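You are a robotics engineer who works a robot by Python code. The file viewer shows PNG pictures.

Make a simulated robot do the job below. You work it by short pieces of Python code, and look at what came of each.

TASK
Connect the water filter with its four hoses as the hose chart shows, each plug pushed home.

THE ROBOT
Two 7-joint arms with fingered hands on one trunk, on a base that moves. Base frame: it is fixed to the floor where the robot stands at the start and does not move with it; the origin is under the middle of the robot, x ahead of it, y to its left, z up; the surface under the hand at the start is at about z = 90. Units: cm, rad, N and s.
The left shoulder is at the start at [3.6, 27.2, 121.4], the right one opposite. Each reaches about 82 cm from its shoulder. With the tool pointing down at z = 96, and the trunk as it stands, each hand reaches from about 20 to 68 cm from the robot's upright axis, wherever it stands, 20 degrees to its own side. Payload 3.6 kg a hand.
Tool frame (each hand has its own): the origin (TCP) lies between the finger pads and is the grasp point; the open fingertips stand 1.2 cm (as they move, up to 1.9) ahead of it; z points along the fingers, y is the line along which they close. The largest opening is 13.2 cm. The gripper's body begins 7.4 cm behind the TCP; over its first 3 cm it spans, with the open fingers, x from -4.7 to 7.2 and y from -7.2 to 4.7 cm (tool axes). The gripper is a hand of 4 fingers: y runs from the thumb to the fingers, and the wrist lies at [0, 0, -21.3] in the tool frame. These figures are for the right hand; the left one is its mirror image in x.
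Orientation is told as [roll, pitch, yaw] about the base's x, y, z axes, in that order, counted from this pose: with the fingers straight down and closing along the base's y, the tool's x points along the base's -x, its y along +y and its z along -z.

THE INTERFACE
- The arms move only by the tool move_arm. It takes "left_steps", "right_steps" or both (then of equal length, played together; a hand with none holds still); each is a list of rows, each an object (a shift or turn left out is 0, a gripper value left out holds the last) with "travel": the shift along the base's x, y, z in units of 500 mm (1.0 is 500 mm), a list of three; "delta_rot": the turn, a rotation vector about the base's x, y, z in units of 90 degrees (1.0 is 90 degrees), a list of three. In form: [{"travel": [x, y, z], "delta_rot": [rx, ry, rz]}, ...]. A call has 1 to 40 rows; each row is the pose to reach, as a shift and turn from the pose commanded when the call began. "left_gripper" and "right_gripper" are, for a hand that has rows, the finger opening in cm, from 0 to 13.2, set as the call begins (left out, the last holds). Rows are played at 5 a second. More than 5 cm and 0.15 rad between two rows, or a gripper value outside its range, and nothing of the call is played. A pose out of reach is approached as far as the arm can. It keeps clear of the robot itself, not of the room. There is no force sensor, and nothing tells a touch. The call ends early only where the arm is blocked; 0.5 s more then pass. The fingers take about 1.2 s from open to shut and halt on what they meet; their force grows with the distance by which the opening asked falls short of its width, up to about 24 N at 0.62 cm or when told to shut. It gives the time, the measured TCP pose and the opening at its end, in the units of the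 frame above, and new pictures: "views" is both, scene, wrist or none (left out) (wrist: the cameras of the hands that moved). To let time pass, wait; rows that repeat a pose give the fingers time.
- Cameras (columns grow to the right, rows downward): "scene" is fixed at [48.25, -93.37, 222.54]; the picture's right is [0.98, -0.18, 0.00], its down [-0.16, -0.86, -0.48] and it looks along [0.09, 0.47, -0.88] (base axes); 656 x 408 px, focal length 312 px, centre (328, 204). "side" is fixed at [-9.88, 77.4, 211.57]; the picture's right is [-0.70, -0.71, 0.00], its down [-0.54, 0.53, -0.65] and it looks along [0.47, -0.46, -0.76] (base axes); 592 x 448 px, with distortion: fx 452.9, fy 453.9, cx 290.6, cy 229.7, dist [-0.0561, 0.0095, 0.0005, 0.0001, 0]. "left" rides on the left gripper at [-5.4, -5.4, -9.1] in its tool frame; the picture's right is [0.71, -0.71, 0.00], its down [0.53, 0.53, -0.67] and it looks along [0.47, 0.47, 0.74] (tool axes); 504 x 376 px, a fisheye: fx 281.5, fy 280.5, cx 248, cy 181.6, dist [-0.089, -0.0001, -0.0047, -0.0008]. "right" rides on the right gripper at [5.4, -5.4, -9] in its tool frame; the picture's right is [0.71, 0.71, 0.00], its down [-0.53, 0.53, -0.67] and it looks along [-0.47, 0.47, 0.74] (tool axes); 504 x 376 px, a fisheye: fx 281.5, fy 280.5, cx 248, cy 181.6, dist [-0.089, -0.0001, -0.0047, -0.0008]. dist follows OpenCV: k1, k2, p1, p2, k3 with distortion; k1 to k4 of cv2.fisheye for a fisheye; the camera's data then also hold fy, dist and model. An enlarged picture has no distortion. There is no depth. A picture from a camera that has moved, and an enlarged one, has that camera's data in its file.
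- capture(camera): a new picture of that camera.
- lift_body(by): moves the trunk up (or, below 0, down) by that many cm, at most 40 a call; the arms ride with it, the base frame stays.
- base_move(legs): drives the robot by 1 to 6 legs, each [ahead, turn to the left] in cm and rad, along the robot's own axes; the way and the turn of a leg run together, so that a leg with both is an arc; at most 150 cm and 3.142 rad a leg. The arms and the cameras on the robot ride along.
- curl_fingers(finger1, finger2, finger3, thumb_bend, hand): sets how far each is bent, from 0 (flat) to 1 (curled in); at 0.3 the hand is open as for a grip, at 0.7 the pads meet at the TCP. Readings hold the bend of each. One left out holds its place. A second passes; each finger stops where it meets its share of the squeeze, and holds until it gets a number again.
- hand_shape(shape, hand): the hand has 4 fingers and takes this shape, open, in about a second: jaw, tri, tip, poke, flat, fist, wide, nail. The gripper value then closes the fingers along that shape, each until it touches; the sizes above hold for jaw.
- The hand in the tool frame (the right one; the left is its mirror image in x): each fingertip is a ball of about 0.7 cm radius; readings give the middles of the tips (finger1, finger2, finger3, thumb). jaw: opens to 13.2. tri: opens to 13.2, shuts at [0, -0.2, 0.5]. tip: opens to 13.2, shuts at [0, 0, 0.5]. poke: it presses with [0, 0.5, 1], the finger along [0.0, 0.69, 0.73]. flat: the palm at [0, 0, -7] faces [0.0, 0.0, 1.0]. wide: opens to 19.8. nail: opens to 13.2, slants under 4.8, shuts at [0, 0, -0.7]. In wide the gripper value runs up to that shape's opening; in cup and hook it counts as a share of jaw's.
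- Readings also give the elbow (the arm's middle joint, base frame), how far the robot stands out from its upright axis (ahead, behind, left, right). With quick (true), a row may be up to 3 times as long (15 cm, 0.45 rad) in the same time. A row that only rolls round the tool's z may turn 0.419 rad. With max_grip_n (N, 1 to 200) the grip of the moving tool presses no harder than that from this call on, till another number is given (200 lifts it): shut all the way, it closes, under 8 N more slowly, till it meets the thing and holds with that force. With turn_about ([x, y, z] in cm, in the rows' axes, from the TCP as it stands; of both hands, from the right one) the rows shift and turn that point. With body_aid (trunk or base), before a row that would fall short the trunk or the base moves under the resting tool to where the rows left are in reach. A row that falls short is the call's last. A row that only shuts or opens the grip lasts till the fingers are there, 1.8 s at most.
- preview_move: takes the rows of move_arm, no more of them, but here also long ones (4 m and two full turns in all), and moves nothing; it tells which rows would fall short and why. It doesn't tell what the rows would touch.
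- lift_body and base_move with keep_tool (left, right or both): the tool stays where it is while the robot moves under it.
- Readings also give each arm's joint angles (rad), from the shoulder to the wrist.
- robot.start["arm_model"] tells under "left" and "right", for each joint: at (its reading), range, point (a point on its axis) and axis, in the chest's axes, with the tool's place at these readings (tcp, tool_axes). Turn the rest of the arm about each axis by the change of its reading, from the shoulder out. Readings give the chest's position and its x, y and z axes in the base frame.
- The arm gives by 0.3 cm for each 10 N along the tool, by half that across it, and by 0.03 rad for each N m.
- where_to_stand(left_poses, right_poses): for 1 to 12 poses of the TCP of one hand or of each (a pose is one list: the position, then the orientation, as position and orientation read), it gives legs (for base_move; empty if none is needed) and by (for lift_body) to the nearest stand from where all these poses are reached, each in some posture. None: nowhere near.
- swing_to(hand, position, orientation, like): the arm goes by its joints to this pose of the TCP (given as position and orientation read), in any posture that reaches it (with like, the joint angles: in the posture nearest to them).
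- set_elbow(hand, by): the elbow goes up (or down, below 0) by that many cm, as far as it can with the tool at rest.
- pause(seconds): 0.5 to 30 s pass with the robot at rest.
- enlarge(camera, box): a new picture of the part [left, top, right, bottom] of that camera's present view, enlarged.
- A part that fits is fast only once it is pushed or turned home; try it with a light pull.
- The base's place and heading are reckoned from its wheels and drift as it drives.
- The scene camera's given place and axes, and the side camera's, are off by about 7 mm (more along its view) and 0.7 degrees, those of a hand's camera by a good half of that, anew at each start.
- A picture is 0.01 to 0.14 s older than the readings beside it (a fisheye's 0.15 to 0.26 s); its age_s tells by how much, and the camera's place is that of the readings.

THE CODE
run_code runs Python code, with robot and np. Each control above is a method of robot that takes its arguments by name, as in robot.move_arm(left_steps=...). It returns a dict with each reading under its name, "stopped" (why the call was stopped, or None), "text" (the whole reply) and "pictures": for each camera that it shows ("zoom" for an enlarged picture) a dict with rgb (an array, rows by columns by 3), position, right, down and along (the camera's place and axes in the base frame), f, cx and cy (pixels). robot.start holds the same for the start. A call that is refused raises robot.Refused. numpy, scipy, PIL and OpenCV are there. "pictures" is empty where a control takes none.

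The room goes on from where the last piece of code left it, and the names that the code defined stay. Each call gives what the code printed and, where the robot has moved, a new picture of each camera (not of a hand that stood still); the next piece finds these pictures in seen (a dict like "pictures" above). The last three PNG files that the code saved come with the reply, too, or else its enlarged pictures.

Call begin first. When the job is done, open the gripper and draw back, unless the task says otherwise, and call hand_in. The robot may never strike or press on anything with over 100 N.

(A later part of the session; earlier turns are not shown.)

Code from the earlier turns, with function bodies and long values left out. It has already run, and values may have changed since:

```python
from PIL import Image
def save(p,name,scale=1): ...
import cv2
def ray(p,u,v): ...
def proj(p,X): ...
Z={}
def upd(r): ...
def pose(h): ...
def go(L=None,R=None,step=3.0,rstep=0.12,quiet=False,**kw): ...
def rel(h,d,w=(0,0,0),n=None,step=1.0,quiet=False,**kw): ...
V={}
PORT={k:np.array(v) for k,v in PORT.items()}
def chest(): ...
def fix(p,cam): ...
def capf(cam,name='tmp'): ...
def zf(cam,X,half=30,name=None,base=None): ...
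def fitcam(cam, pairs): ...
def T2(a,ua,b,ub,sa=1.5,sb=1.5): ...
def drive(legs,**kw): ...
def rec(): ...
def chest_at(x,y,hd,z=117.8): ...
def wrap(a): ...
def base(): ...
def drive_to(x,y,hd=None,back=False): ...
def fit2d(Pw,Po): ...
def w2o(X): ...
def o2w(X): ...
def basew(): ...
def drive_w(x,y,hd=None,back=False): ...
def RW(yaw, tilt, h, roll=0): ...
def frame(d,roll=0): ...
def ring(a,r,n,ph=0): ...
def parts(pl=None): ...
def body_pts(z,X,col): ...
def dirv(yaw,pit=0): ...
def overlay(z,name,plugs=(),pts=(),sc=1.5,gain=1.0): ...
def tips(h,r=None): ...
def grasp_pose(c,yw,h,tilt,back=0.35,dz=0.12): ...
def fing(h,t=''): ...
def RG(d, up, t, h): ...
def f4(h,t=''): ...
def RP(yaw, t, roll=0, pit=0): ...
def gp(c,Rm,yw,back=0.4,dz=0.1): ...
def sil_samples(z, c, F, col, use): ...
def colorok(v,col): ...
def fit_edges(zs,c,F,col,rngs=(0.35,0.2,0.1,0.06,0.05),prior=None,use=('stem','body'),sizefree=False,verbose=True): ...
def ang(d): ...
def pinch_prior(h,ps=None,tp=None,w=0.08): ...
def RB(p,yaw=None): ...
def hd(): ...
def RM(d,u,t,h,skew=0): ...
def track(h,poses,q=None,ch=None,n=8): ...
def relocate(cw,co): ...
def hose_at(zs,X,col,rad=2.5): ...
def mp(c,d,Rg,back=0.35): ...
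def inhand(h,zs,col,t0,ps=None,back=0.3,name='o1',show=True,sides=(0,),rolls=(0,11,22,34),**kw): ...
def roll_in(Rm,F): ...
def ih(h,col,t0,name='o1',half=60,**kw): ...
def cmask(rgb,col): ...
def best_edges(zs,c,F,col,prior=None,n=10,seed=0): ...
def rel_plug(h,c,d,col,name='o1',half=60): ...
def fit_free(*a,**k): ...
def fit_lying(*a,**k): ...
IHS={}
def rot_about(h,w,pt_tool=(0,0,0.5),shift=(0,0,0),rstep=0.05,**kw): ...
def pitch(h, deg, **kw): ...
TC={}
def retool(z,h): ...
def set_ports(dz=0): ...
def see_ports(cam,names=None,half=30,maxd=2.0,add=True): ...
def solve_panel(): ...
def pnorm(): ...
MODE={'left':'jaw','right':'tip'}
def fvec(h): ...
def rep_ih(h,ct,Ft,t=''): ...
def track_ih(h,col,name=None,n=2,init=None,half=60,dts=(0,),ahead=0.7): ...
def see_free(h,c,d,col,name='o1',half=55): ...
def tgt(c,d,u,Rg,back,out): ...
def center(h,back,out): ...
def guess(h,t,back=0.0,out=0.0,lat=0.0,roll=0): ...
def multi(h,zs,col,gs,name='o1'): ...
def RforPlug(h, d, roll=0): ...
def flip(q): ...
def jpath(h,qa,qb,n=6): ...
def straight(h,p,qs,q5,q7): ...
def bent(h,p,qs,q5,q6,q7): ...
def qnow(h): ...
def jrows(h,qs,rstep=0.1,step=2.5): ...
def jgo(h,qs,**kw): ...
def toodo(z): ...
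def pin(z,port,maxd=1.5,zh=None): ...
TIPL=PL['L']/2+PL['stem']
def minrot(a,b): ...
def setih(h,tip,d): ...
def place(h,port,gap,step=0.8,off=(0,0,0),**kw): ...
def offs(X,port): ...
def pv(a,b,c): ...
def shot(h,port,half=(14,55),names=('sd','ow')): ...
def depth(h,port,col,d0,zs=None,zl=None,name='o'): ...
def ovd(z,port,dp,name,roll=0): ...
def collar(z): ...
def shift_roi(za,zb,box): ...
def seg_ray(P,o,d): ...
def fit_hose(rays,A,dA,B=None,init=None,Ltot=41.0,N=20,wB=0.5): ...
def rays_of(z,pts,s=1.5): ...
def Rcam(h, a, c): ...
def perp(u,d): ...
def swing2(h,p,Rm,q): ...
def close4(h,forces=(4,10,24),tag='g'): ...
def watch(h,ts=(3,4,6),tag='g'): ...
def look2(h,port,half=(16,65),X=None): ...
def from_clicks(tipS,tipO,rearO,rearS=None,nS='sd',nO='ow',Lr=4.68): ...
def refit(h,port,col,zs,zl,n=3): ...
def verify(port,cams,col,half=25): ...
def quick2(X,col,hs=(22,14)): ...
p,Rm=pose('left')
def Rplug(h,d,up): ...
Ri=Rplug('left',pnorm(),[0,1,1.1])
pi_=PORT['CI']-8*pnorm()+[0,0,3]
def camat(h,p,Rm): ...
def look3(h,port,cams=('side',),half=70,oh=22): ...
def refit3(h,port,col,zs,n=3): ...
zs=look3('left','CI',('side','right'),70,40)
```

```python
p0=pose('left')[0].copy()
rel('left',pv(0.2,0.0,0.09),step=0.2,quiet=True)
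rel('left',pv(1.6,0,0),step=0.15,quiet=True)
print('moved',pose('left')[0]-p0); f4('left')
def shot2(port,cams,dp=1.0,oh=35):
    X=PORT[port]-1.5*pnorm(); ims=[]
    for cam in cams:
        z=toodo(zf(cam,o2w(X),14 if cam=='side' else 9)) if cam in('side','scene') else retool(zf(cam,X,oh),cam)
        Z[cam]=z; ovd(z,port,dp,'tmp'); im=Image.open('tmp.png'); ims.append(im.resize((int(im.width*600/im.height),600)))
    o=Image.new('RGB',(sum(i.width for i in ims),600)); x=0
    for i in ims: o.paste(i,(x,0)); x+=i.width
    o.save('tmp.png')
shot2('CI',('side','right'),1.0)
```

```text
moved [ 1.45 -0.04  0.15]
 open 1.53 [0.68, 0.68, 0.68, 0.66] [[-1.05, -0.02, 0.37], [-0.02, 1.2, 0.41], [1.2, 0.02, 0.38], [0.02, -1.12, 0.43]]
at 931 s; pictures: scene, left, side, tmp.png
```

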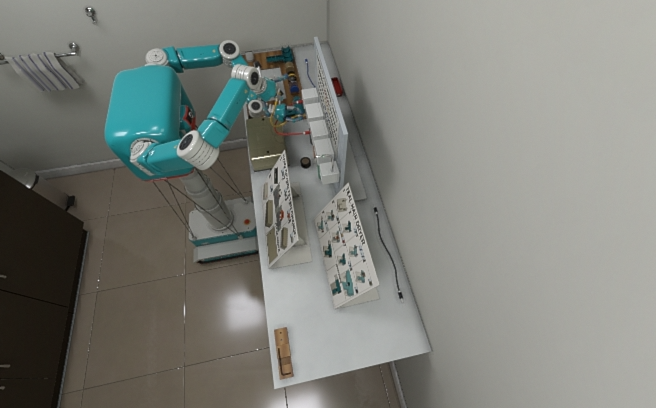

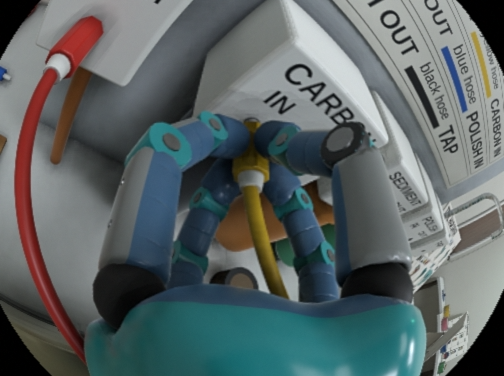

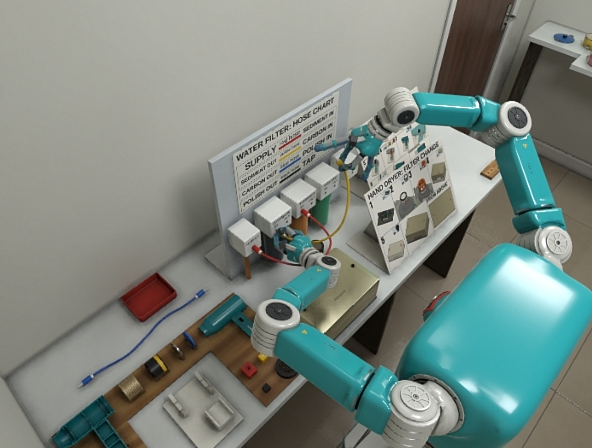

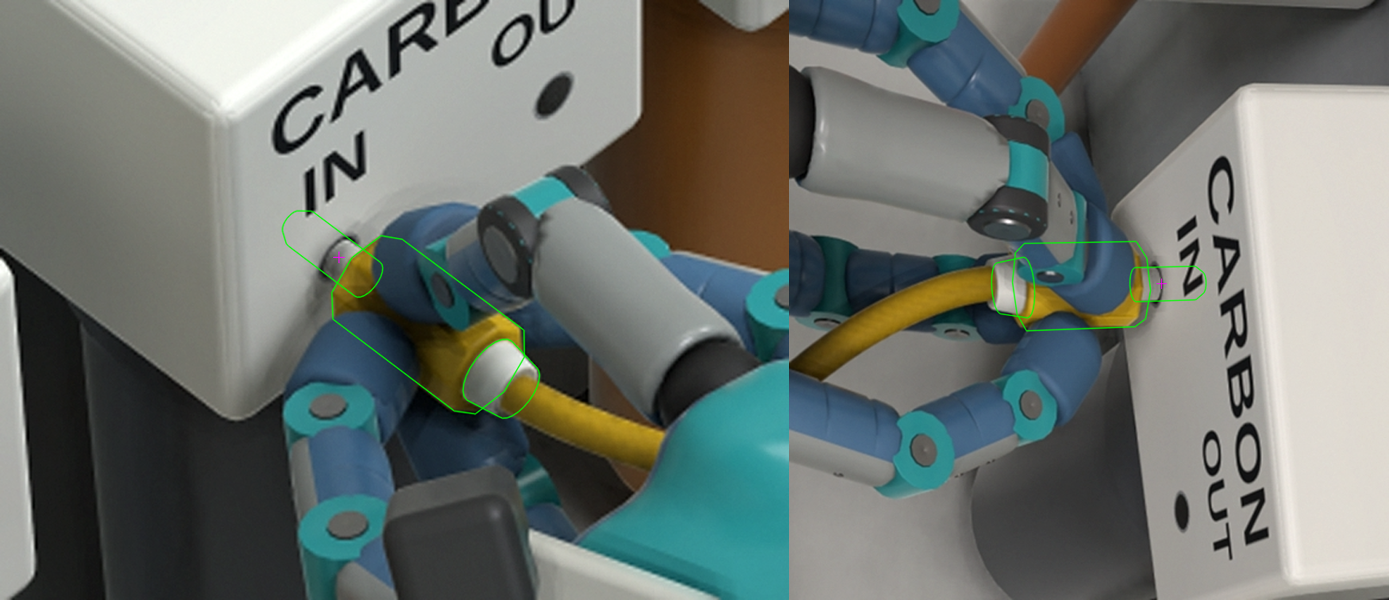

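```python
def push(h,steps):
    p0=pose(h)[0].copy(); tot=0
    for s_ in steps:
        rel(h,pv(s_,0,0),step=0.1,quiet=True); tot+=s_; m=(pose(h)[0]-p0)@pnorm(); print('cmd %.2f moved %.2f'%(tot,m),(pose(h)[0]-p0).round(2))
    f4(h)
push('left',(0.6,0.4,0.3))
shot2('CI',('side','right'),1.62)
```

```text
cmd 0.60 moved 0.48 [ 0.48  0.03 -0.08]
cmd 1.00 moved 0.77 [ 0.77 -0.01 -0.06]
cmd 1.30 moved 1.06 [1.06 0.11 0.  ]
 open 1.56 [0.68, 0.68, 0.68, 0.66] [[-1.05, -0.02, 0.37], [-0.02, 1.2, 0.41], [1.2, 0.02, 0.38], [0.03, -1.08, 0.32]]
at 934 s; pictures: scene, left, side, tmp.png
```

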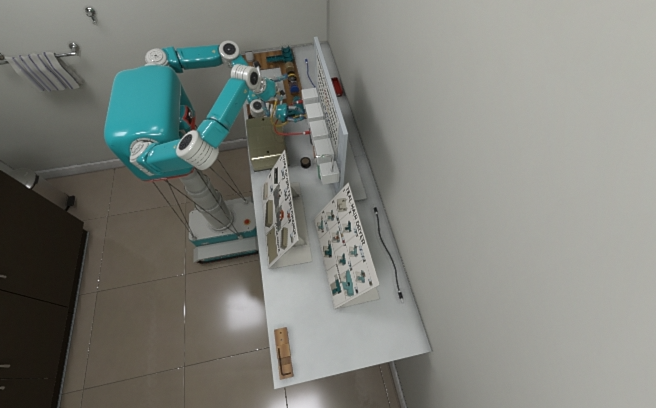

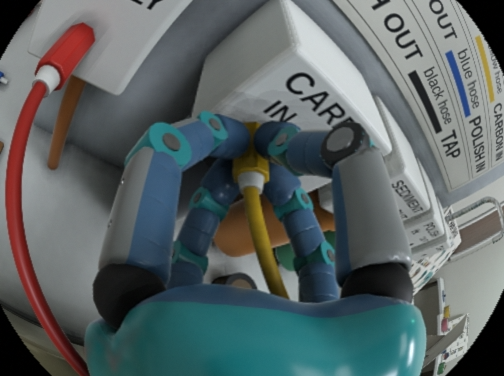

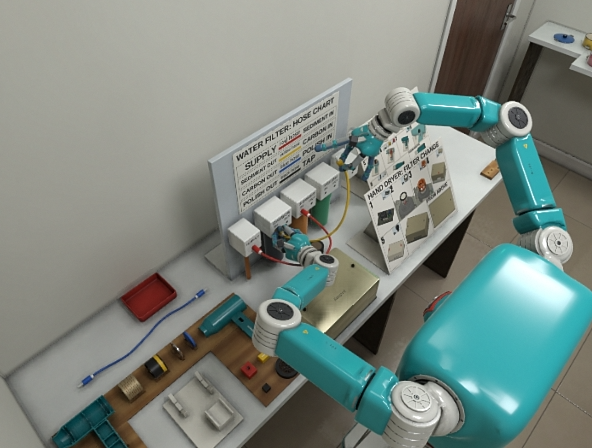

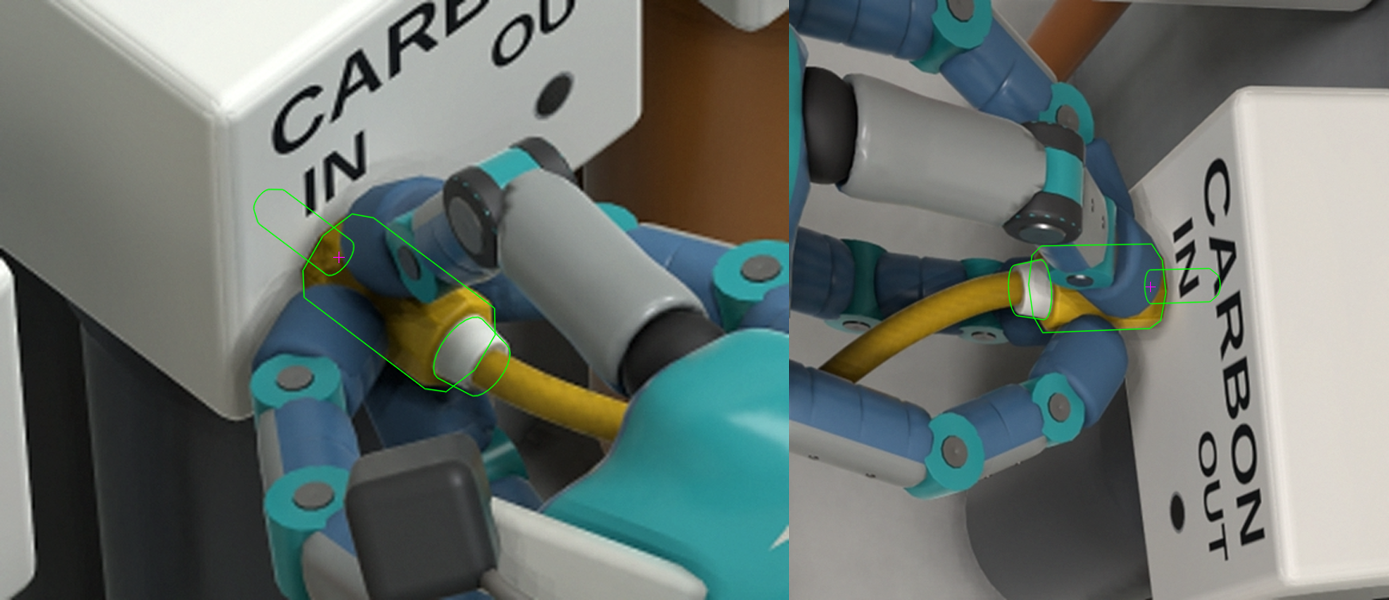

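```python
push('left',(0.35,-0.9,-0.4))
shot2('CI',('side','right'),1.62)
```

```text
cmd 0.35 moved 0.03 [ 0.03  0.   -0.01]
cmd -0.55 moved -0.03 [-0.03  0.01 -0.02]
cmd -0.95 moved -0.26 [-0.26 -0.08  0.01]
 open 1.54 [0.68, 0.68, 0.68, 0.66] [[-1.05, -0.02, 0.37], [-0.02, 1.2, 0.41], [1.19, 0.07, 0.41], [0.03, -1.08, 0.32]]
at 938 s; pictures: scene, right, side, tmp.png
```

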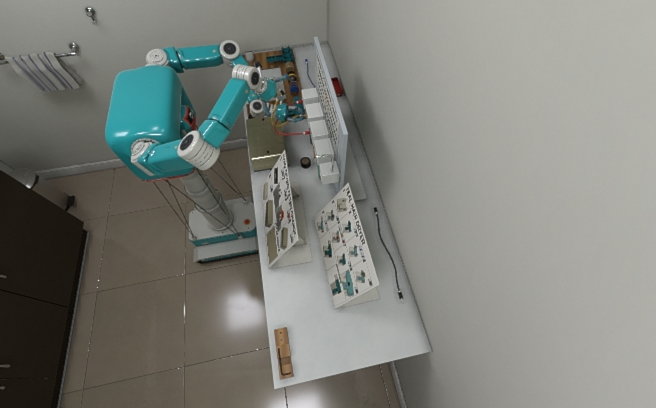

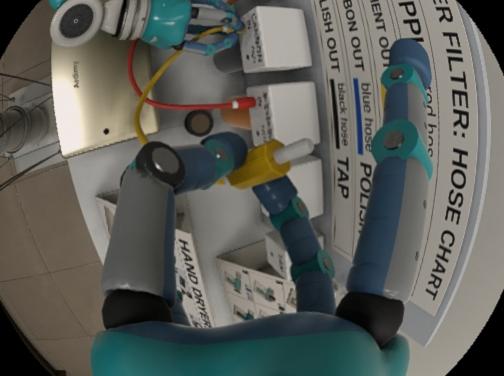

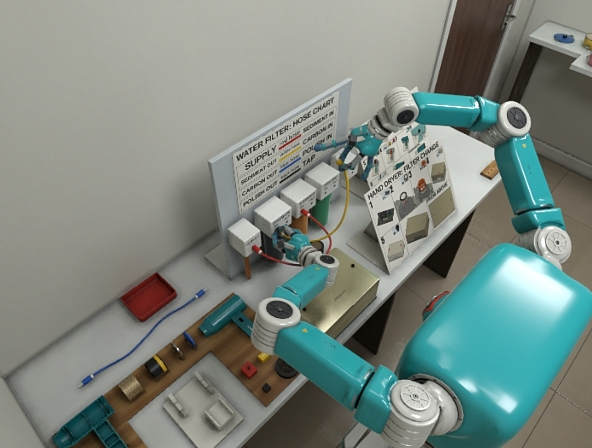

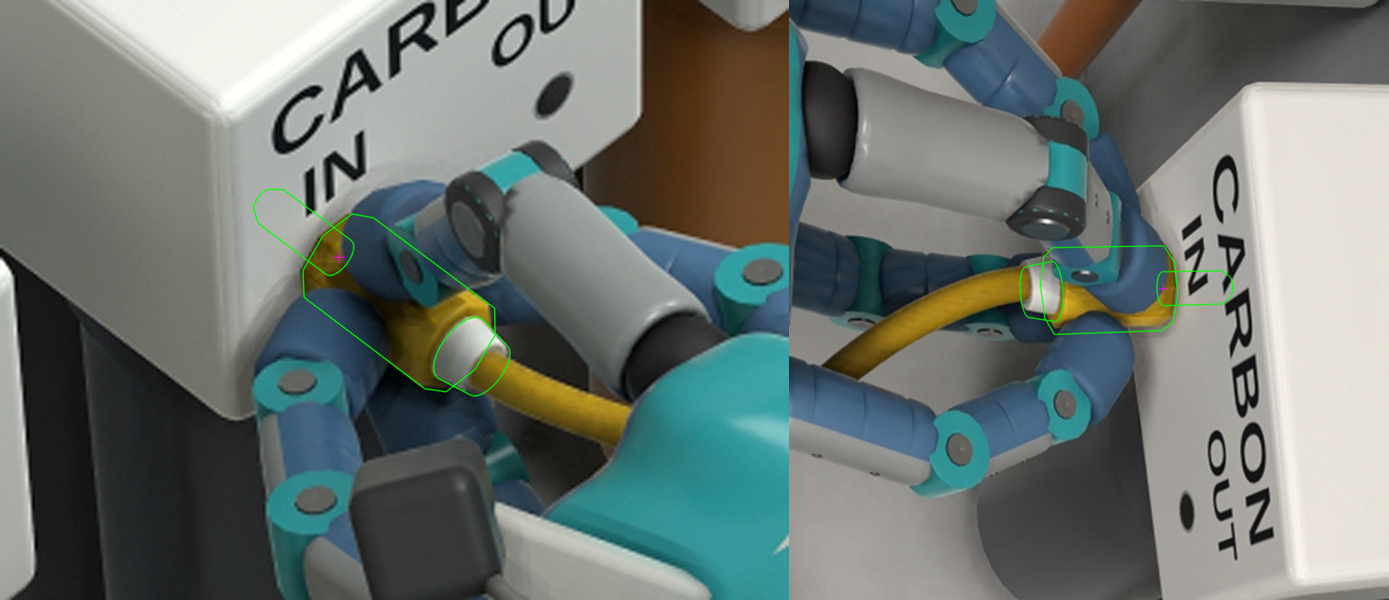

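```python
rel('left',pv(0.35,0,0),step=0.2,quiet=True)
rel('left',(0,0,0),n=4,left_gripper=5.0,quiet=True)
rel('left',pv(-3,0.5,0.5),step=0.8,quiet=True)
rel('left',pv(-5,5,6),step=1.2,quiet=True)
r=go(L=((32,25,120),None),R=((42,-1,131),RW(30,35,'right')),step=1.5,rstep=0.08)
capf('left','left'); capf('right','right')
zs=toodo(zf('side',o2w([42,10,119]),75)); Z['sd']=zs; save(zs,'sd.png',1.5)
save(V['right'],'vr.png',1.5); save(V['left'],'vl.png',1.5)
```

```text
left [ 32.02  24.98 119.89] [-78.2, -1.2, 81.1] open 5.06 q [1.62, 0.83, -1.61, 2.42, 0.17, -1.66, -1.24] elb [17.0, 55.0, 134.0]
right [ 41.97  -0.91 130.89] [0.1, 35.2, -149.7] open 1.31 q [2.0, 1.08, -1.54, 1.59, 1.82, -1.09, 2.02] elb [12.0, -29.0, 145.0]
at 945 s; pictures: scene, right, left, side, sd.png, vr.png, vl.png
```

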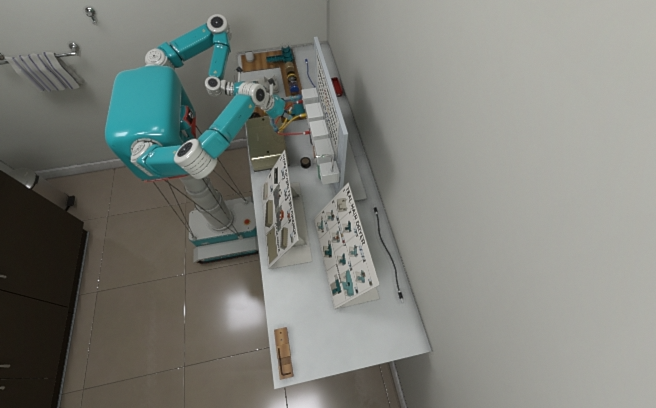

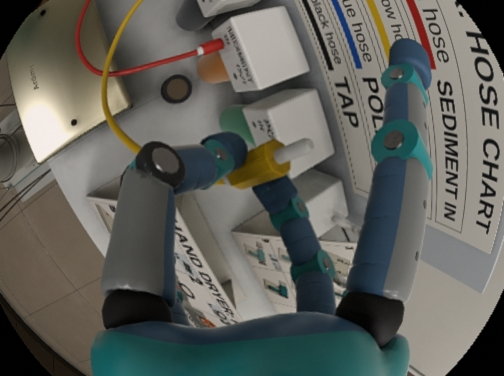

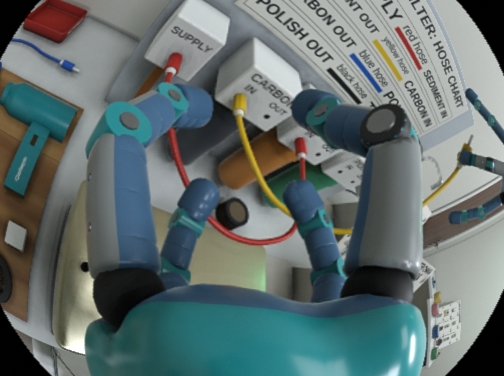

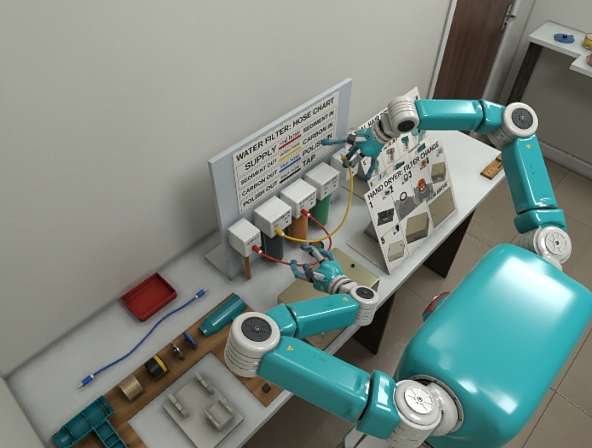

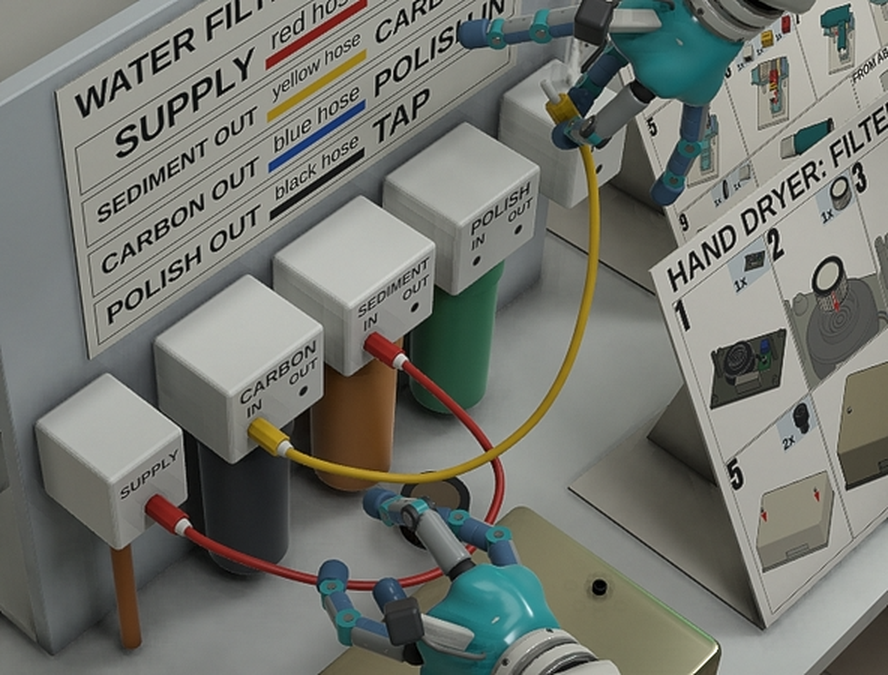

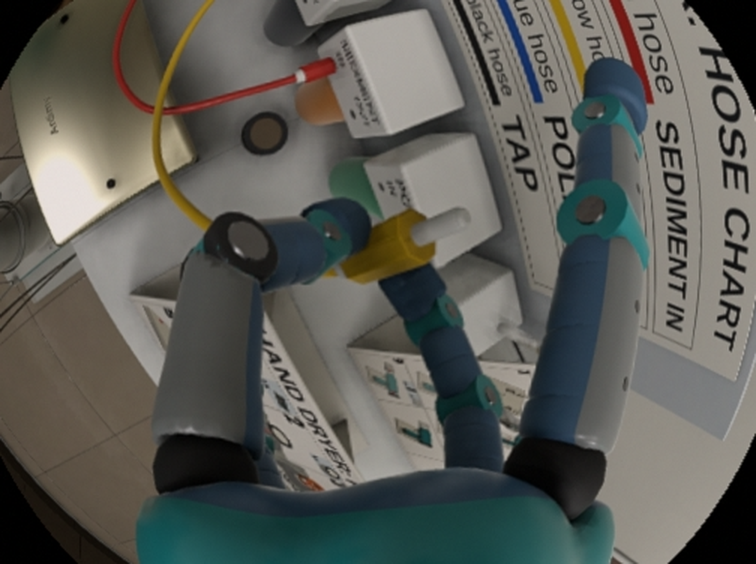

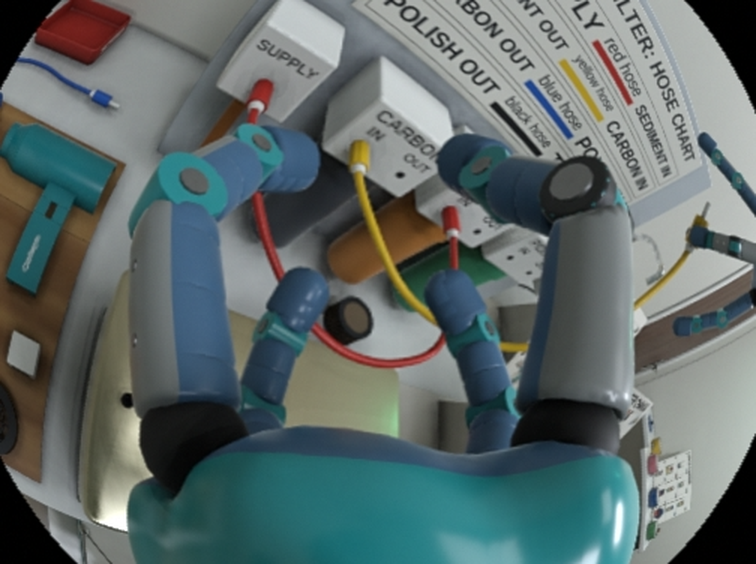

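```python
R_=rays_of(Z['sd'],[(300,459),(350,473),(410,478),(470,467),(520,435),(560,380),(585,310),(594,230),(589,160)])+rays_of(V['right'],[(207,3),(177,55),(160,105),(158,160),(180,203),(205,225)])+rays_of(V['left'],[(362,195),(380,245),(410,298),(515,347),(650,290),(680,262)])
p,Rm=pose('right'); HP=fit_hose(R_,PORT['CI']-1.29*pnorm(),-pnorm(),p+0.5*Rm[:,2])
def auto_hose(zs,col,HP,A,dA,B,tol=2.5,n=22):
    rng=np.random.default_rng(0)
    for it in range(2):
        R_=[]; D=np.concatenate([HP[:-1]*(1-t)+HP[1:]*t for t in np.linspace(0,1,8,endpoint=False)])
        for z in zs:
            m=cmask(z['rgb'],col); dt=cv2.distanceTransform(m,cv2.DIST_L2,3); ys,xs=np.nonzero((dt>0)&(dt>=cv2.dilate(dt,np.ones((3,3)))-0.01))
            k=0
            for i in rng.permutation(len(xs))[:400]:
                o,d=ray(z,xs[i]+.5,ys[i]+.5)
                if seg_ray(HP[1:-1],o,d)<tol: R_.append((o,d)); k+=1
                if k>=n: break
        HP=fit_hose(R_,A,dA,B,init=HP); tol=0.7
    return HP
dm=np.array([-1,1,5.]); rel('right',dm,step=1,quiet=True); upd(robot.pause(seconds=1.5))
HP=HP+np.linspace(0,1,21)[:,None]*dm
capf('left','left'); capf('right','right'); zs=toodo(zf('side',o2w([42,10,121]),75))
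p,Rm=pose('right'); HP=auto_hose([zs,V['left'],V['right']],'yellow',HP,PORT['CI']-1.29*pnorm(),-pnorm(),p+0.5*Rm[:,2])
for i in range(6,17): print(round(i*2.05,1),HP[i].round(1),((HP[i+1]-HP[i-1])/4.1).round(2))
overlay(zs,'o1',pts=HP,sc=1)
```

```text
hose rms 0.04
hose rms 0.38
hose rms 0.14
12.3 [ 40.4  12.1 112.2] [-0.5  -0.71  0.5 ]
14.3 [ 39.4  10.7 113.3] [-0.42 -0.69  0.58]
16.4 [ 38.7   9.3 114.6] [-0.3  -0.66  0.68]
18.4 [ 38.2   8.  116.1] [-0.2  -0.63  0.75]
20.5 [ 37.8   6.7 117.7] [-0.11 -0.59  0.8 ]
22.5 [ 37.7   5.6 119.4] [-0.03 -0.55  0.83]
24.6 [ 37.7   4.5 121.1] [ 0.05 -0.52  0.85]
26.6 [ 37.9   3.5 122.9] [ 0.11 -0.51  0.85]
28.7 [ 38.2   2.4 124.6] [ 0.15 -0.49  0.86]
30.7 [ 38.5   1.4 126.4] [ 0.19 -0.45  0.87]
32.8 [ 39.    0.6 128.2] [ 0.21 -0.37  0.9 ]
at 949 s; pictures: scene, right, side, o1.png
```

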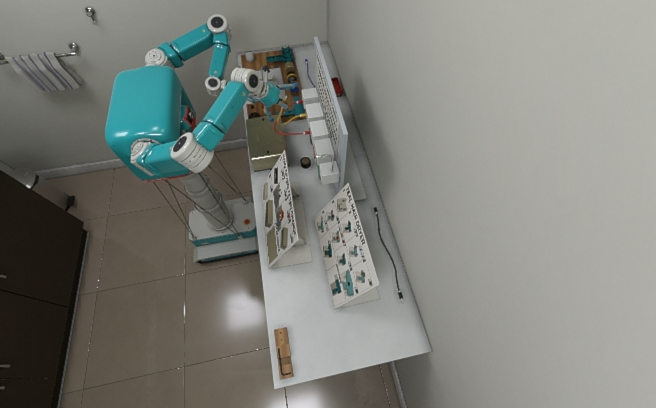

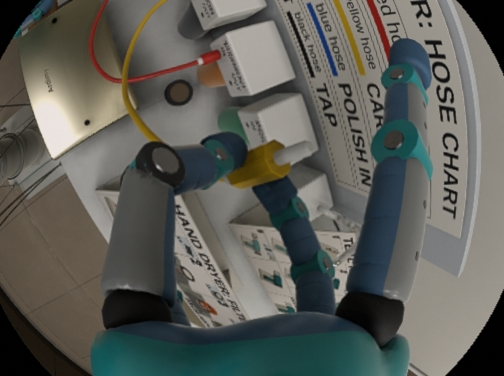

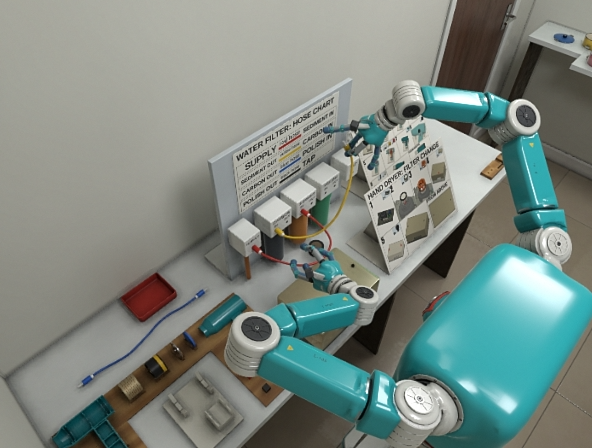

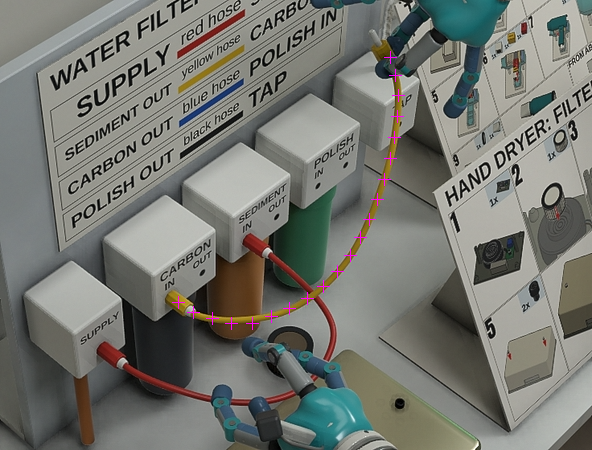

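```python
H=HP[11]; t=(HP[12]-HP[10]); t/=np.linalg.norm(t); a=perp(dirv(-25,-5),t); print(a)
Rc=Rcam('left',a,-np.cross(a,t)); track('left',[(H-6*a,Rc),(H+2.7*a,Rc),((41,16.3,125),Rcam('left',dirv(-38),[0,0,1]))])
r=go(L=(H-6*a,Rc),step=2,left_gripper=7.0)
capf('left','left'); overlay(V['left'],'vl0',pts=HP[7:16],sc=1)
rel('left',8.7*a,step=1,quiet=True)
capf('left','left'); overlay(V['left'],'vl1',pts=HP[7:16],sc=1)
```

```text
[ 0.91 -0.35 -0.2 ]
left [ 32.2   7.7 120.6] [ 1.66  0.4  -1.49  2.04  0.2  -1.53 -1.1 ] err 0.0 margin 0.12 elbow [ 20.  42. 132.] wrist [ 13.  15. 125.]
left [ 40.2   4.6 118.8] [ 1.63  0.33 -1.51  1.69  0.17 -1.26 -1.15] err 0.0 margin 0.49 elbow [ 20.  40. 130.] wrist [ 21.  12. 123.]
left [ 41.   16.3 125. ] [ 1.77  0.84 -1.79  1.98 -0.32 -0.83 -1.7 ] err 0.0 margin 0.51 elbow [ 17.  54. 138.] wrist [ 24.  29. 125.]
left [ 32.38   7.64 120.65] [-78.1, 13.5, 71.9] open 6.98 q [1.63, 0.4, -1.47, 2.04, 0.18, -1.54, -1.13] elb [20.0, 42.0, 131.0]
at 954 s; pictures: scene, left, side, vl0.png, vl1.png
```

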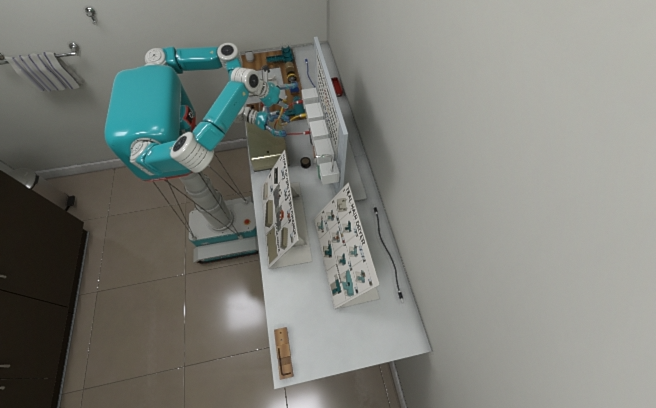

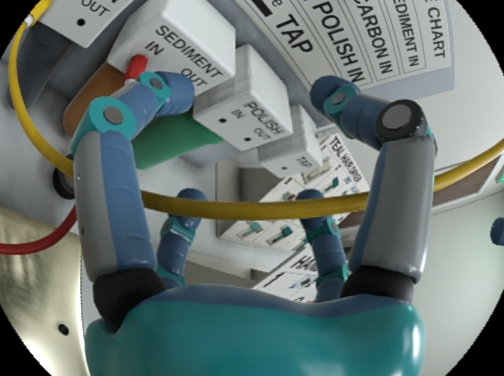

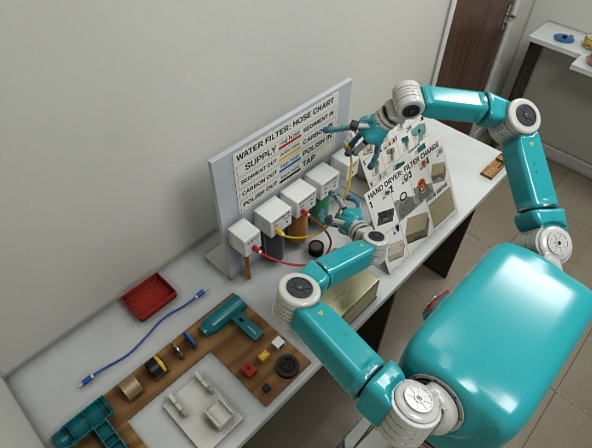

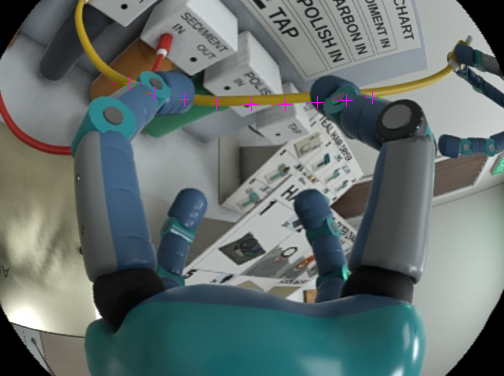

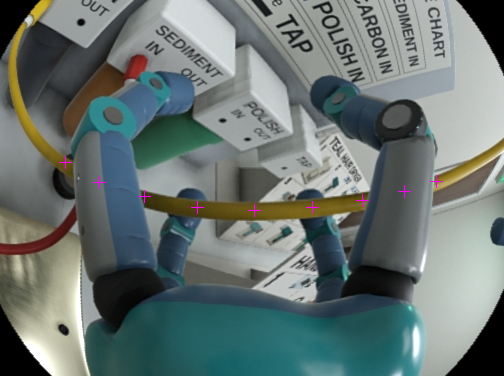

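```python
rel('left',(0,0,0),n=5,left_gripper=0.4,max_grip_n=10,quiet=True); f4('left')
a2=dirv(-38); Hk=np.array([39,18,125.])
r=go(L=(Hk+2.7*a2,Rcam('left',a2,[0,0,1])),R=((39,4,128),RW(20,30,'right')),step=1.0,rstep=0.06)
zs=toodo(zf('side',o2w([42,14,119]),70)); save(zs,'sd0.png',1.0)
rel('right',(0,0,0),n=4,right_gripper=5.0,max_grip_n=24,quiet=True)
rel('right',(-3,-6,6),step=2,quiet=True)
upd(robot.pause(seconds=3))
zs=toodo(zf('side',o2w([38,12,117]),55)); Z['sd']=zs; save(zs,'sd.png',1.5)
zc=toodo(zf('scene',o2w([38,12,117]),30)); Z['sc']=zc; save(zc,'sc.png',1.5)
```

```text
open 0.28 [0.68, 0.68, 0.68, 0.69] [[-0.92, -0.01, 0.62], [0.01, 0.86, 0.65], [0.92, 0.04, 0.59], [-0.03, -0.86, 0.59]]
left [ 41.22  16.29 125.22] [-90.1, -45.2, 51.8] open 0.28 q [1.84, 0.82, -1.88, 1.97, -0.35, -0.85, -1.6] elb [16.0, 53.0, 139.0]
right [ 39.11   4.08 127.75] [-0.1, 29.9, -160.2] open 1.35 q [2.06, 0.94, -1.61, 1.67, 1.75, -1.15, 2.42] elb [14.0, -24.0, 147.0]
at 968 s; pictures: scene, right, left, side, sd0.png, sd.png, sc.png
```

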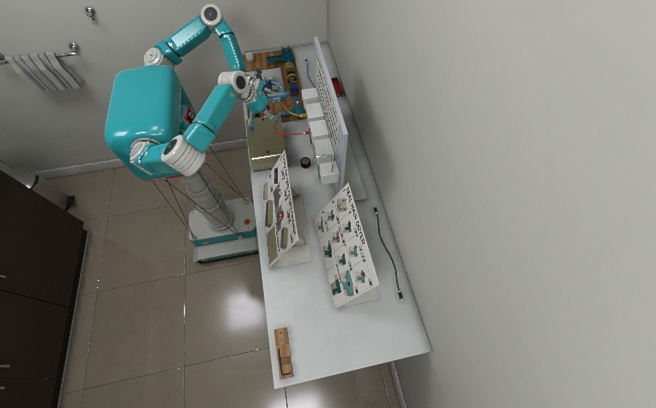

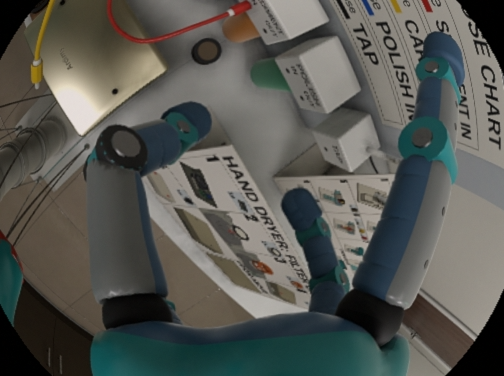

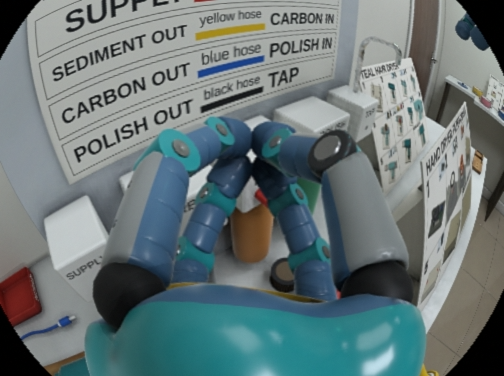

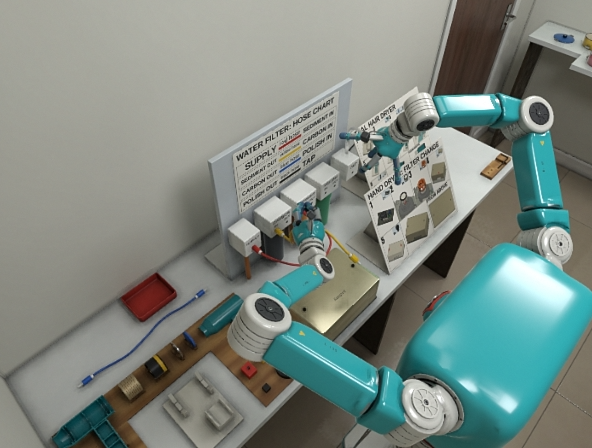

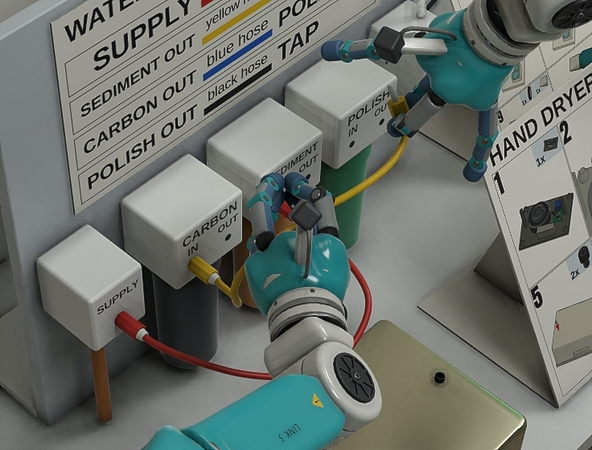

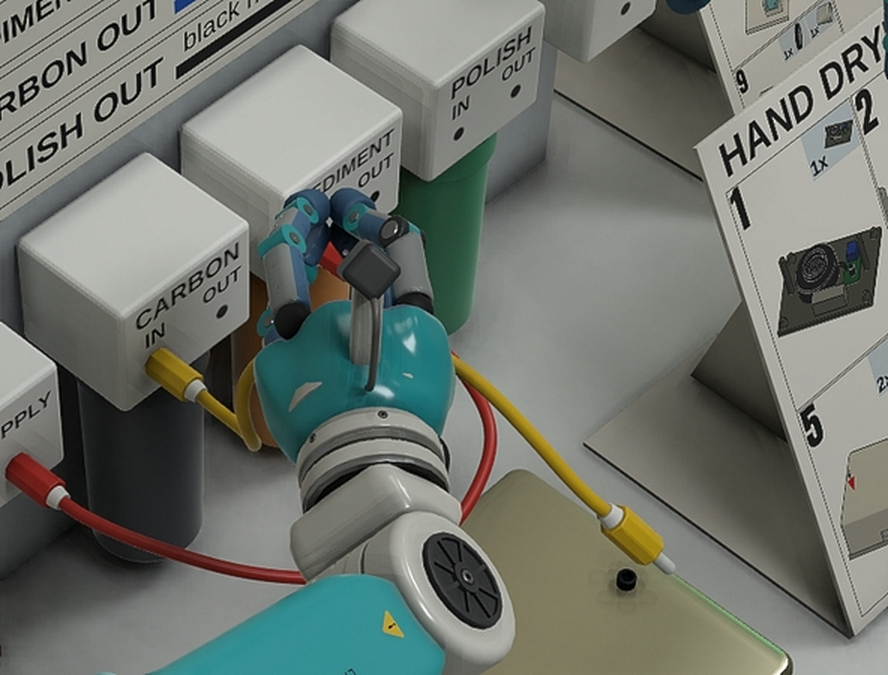

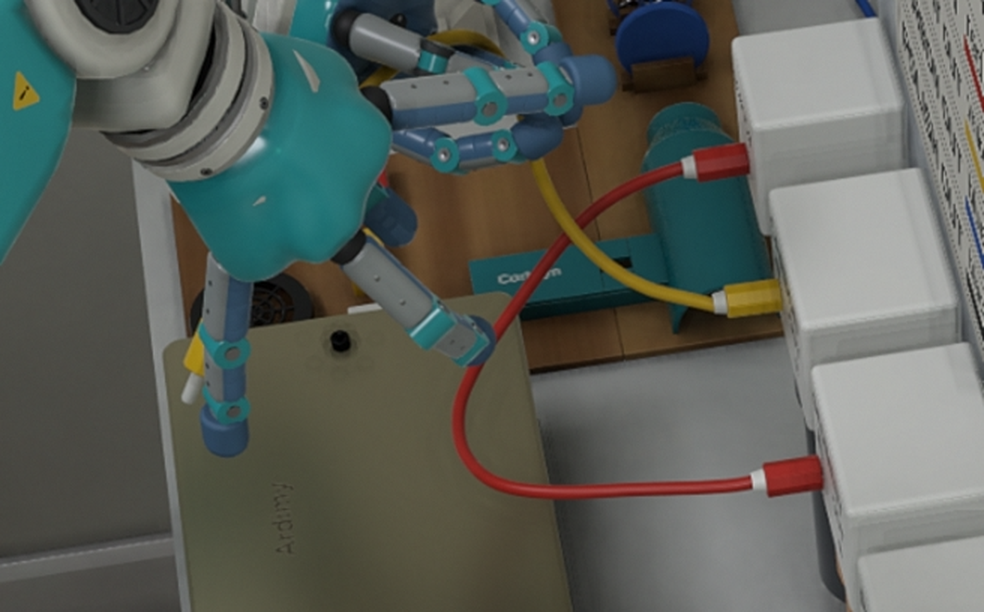

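```python
r=go(R=((38,-14,134),None),step=2.5,quiet=True)
upd(robot.hand_shape(shape='jaw',hand='right')); MODE['right']='jaw'
rel('right',(0,0,0),n=3,right_gripper=4.4,quiet=True)
a2=dirv(-12)
r=go(L=(np.array([38.5,20.5,125.5])+5*a2,Rcam('left',a2,[0,0,1])),step=0.5,rstep=0.03)
upd(robot.pause(seconds=3))
zs=toodo(zf('side',o2w([36,12,117]),55)); Z['sd']=zs; save(zs,'sd.png',1.5)
zc=toodo(zf('scene',o2w([36,12,117]),30)); Z['sc']=zc; save(zc,'sc.png',1.5)
```

```text
left [ 43.49  19.45 125.42] [-89.7, -45.0, 77.9] open 0.31 q [1.93, 0.66, -1.89, 1.95, 0.1, -1.32, -1.74] elb [17.0, 48.0, 141.0]
at 980 s; pictures: scene, right, left, side, sd.png, sc.png
```

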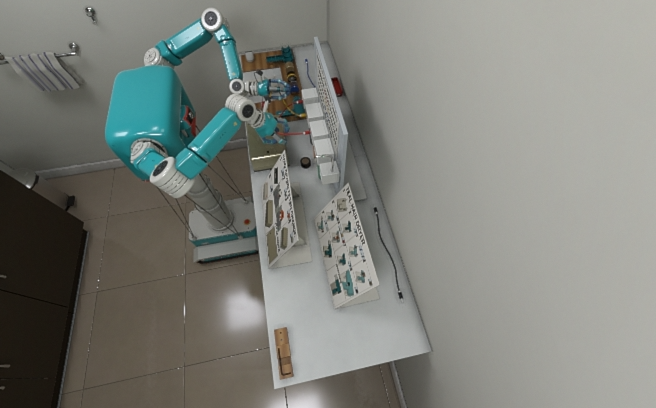

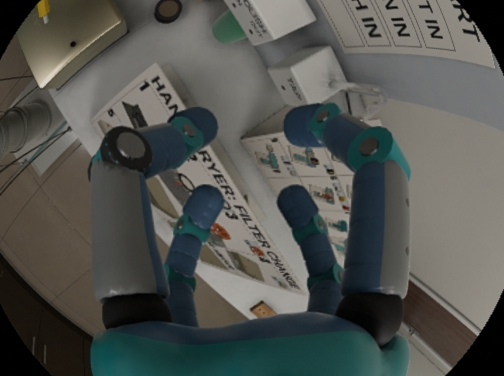

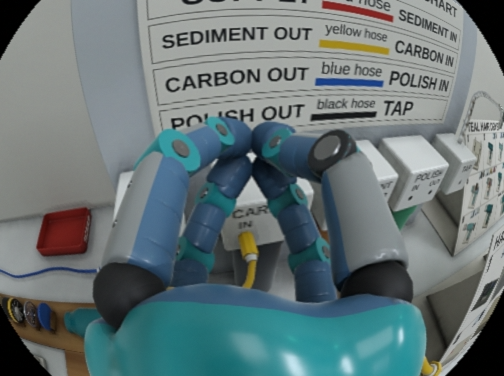

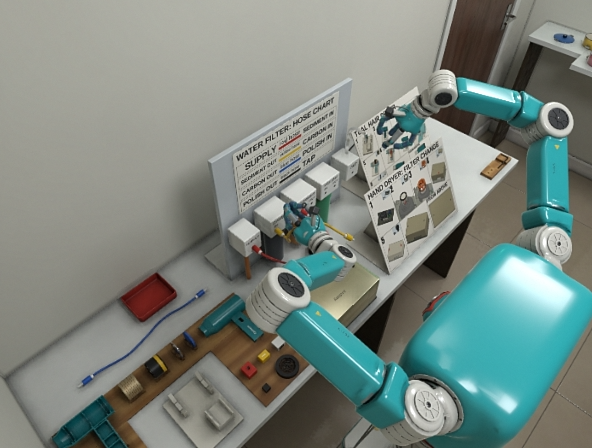

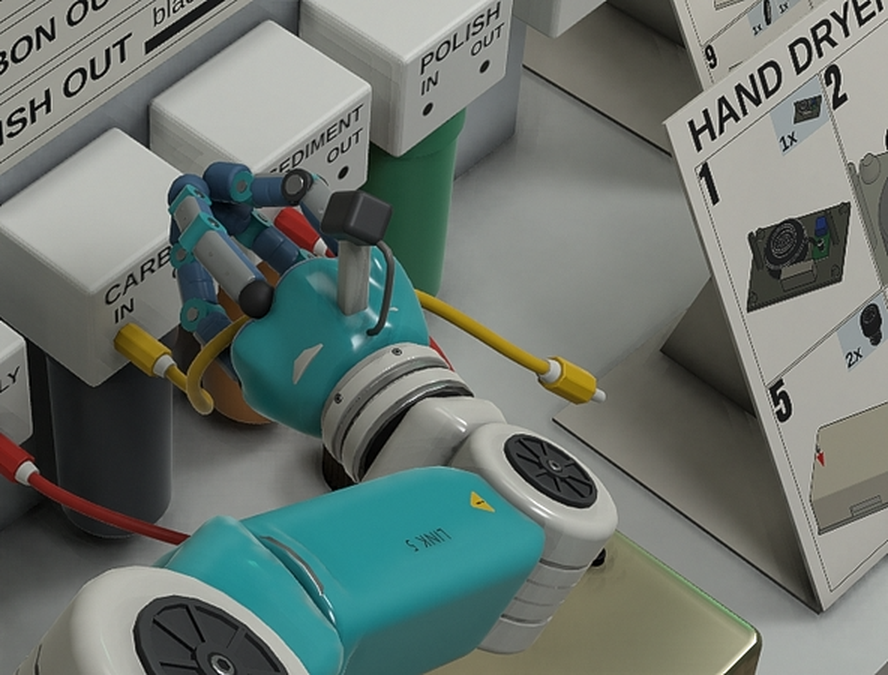

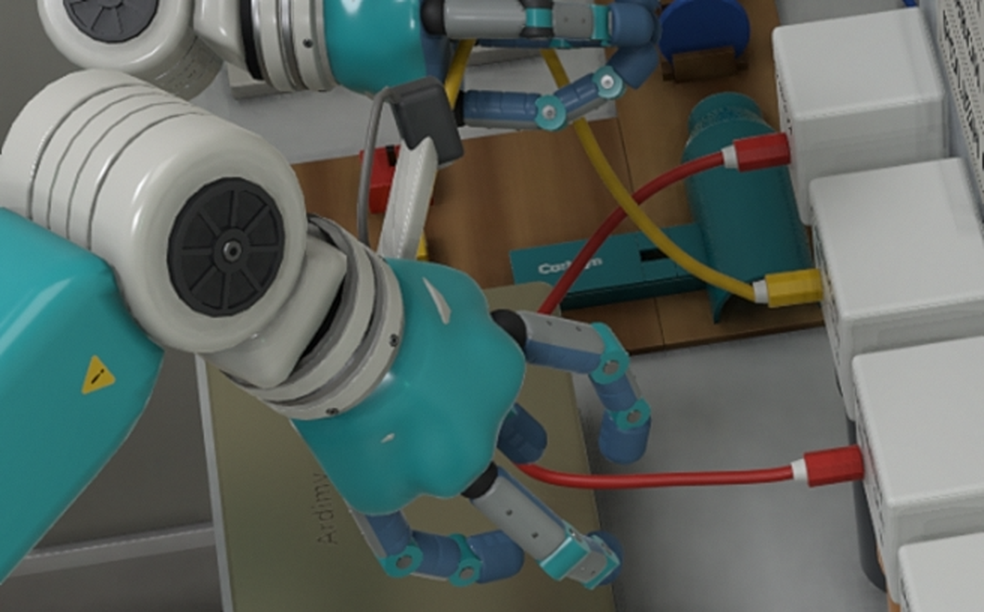

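```python
d=np.array([-0.25,-0.68,-0.69]); d/=np.linalg.norm(d); u=perp([-0.4,-0.6,0.68],d); Rg=RG(d,u,44,'right'); print(Rg[:,2])
r=go(R=((35,-10,134),RW(120,5,'right')),step=2.5,rstep=0.13,quiet=True)
r=go(R=((32,-6,131),Rg),step=2.5,rstep=0.13)
capf('right','right'); save(V['right'],'vr.png',1.5)
zs=toodo(zf('side',o2w([32,8,117]),30)); Z['sd']=zs; save(zs,'sd.png',1.5)
```

```text
[ 0.11 -0.06 -0.99]
right [ 31.99  -5.96 130.86] [-4.8, -4.7, 18.1] open 4.37 q [1.9, 1.02, -1.26, 1.57, 1.9, -1.83, -0.87] elb [14.0, -27.0, 143.0]
at 985 s; pictures: scene, right, side, vr.png, sd.png
```

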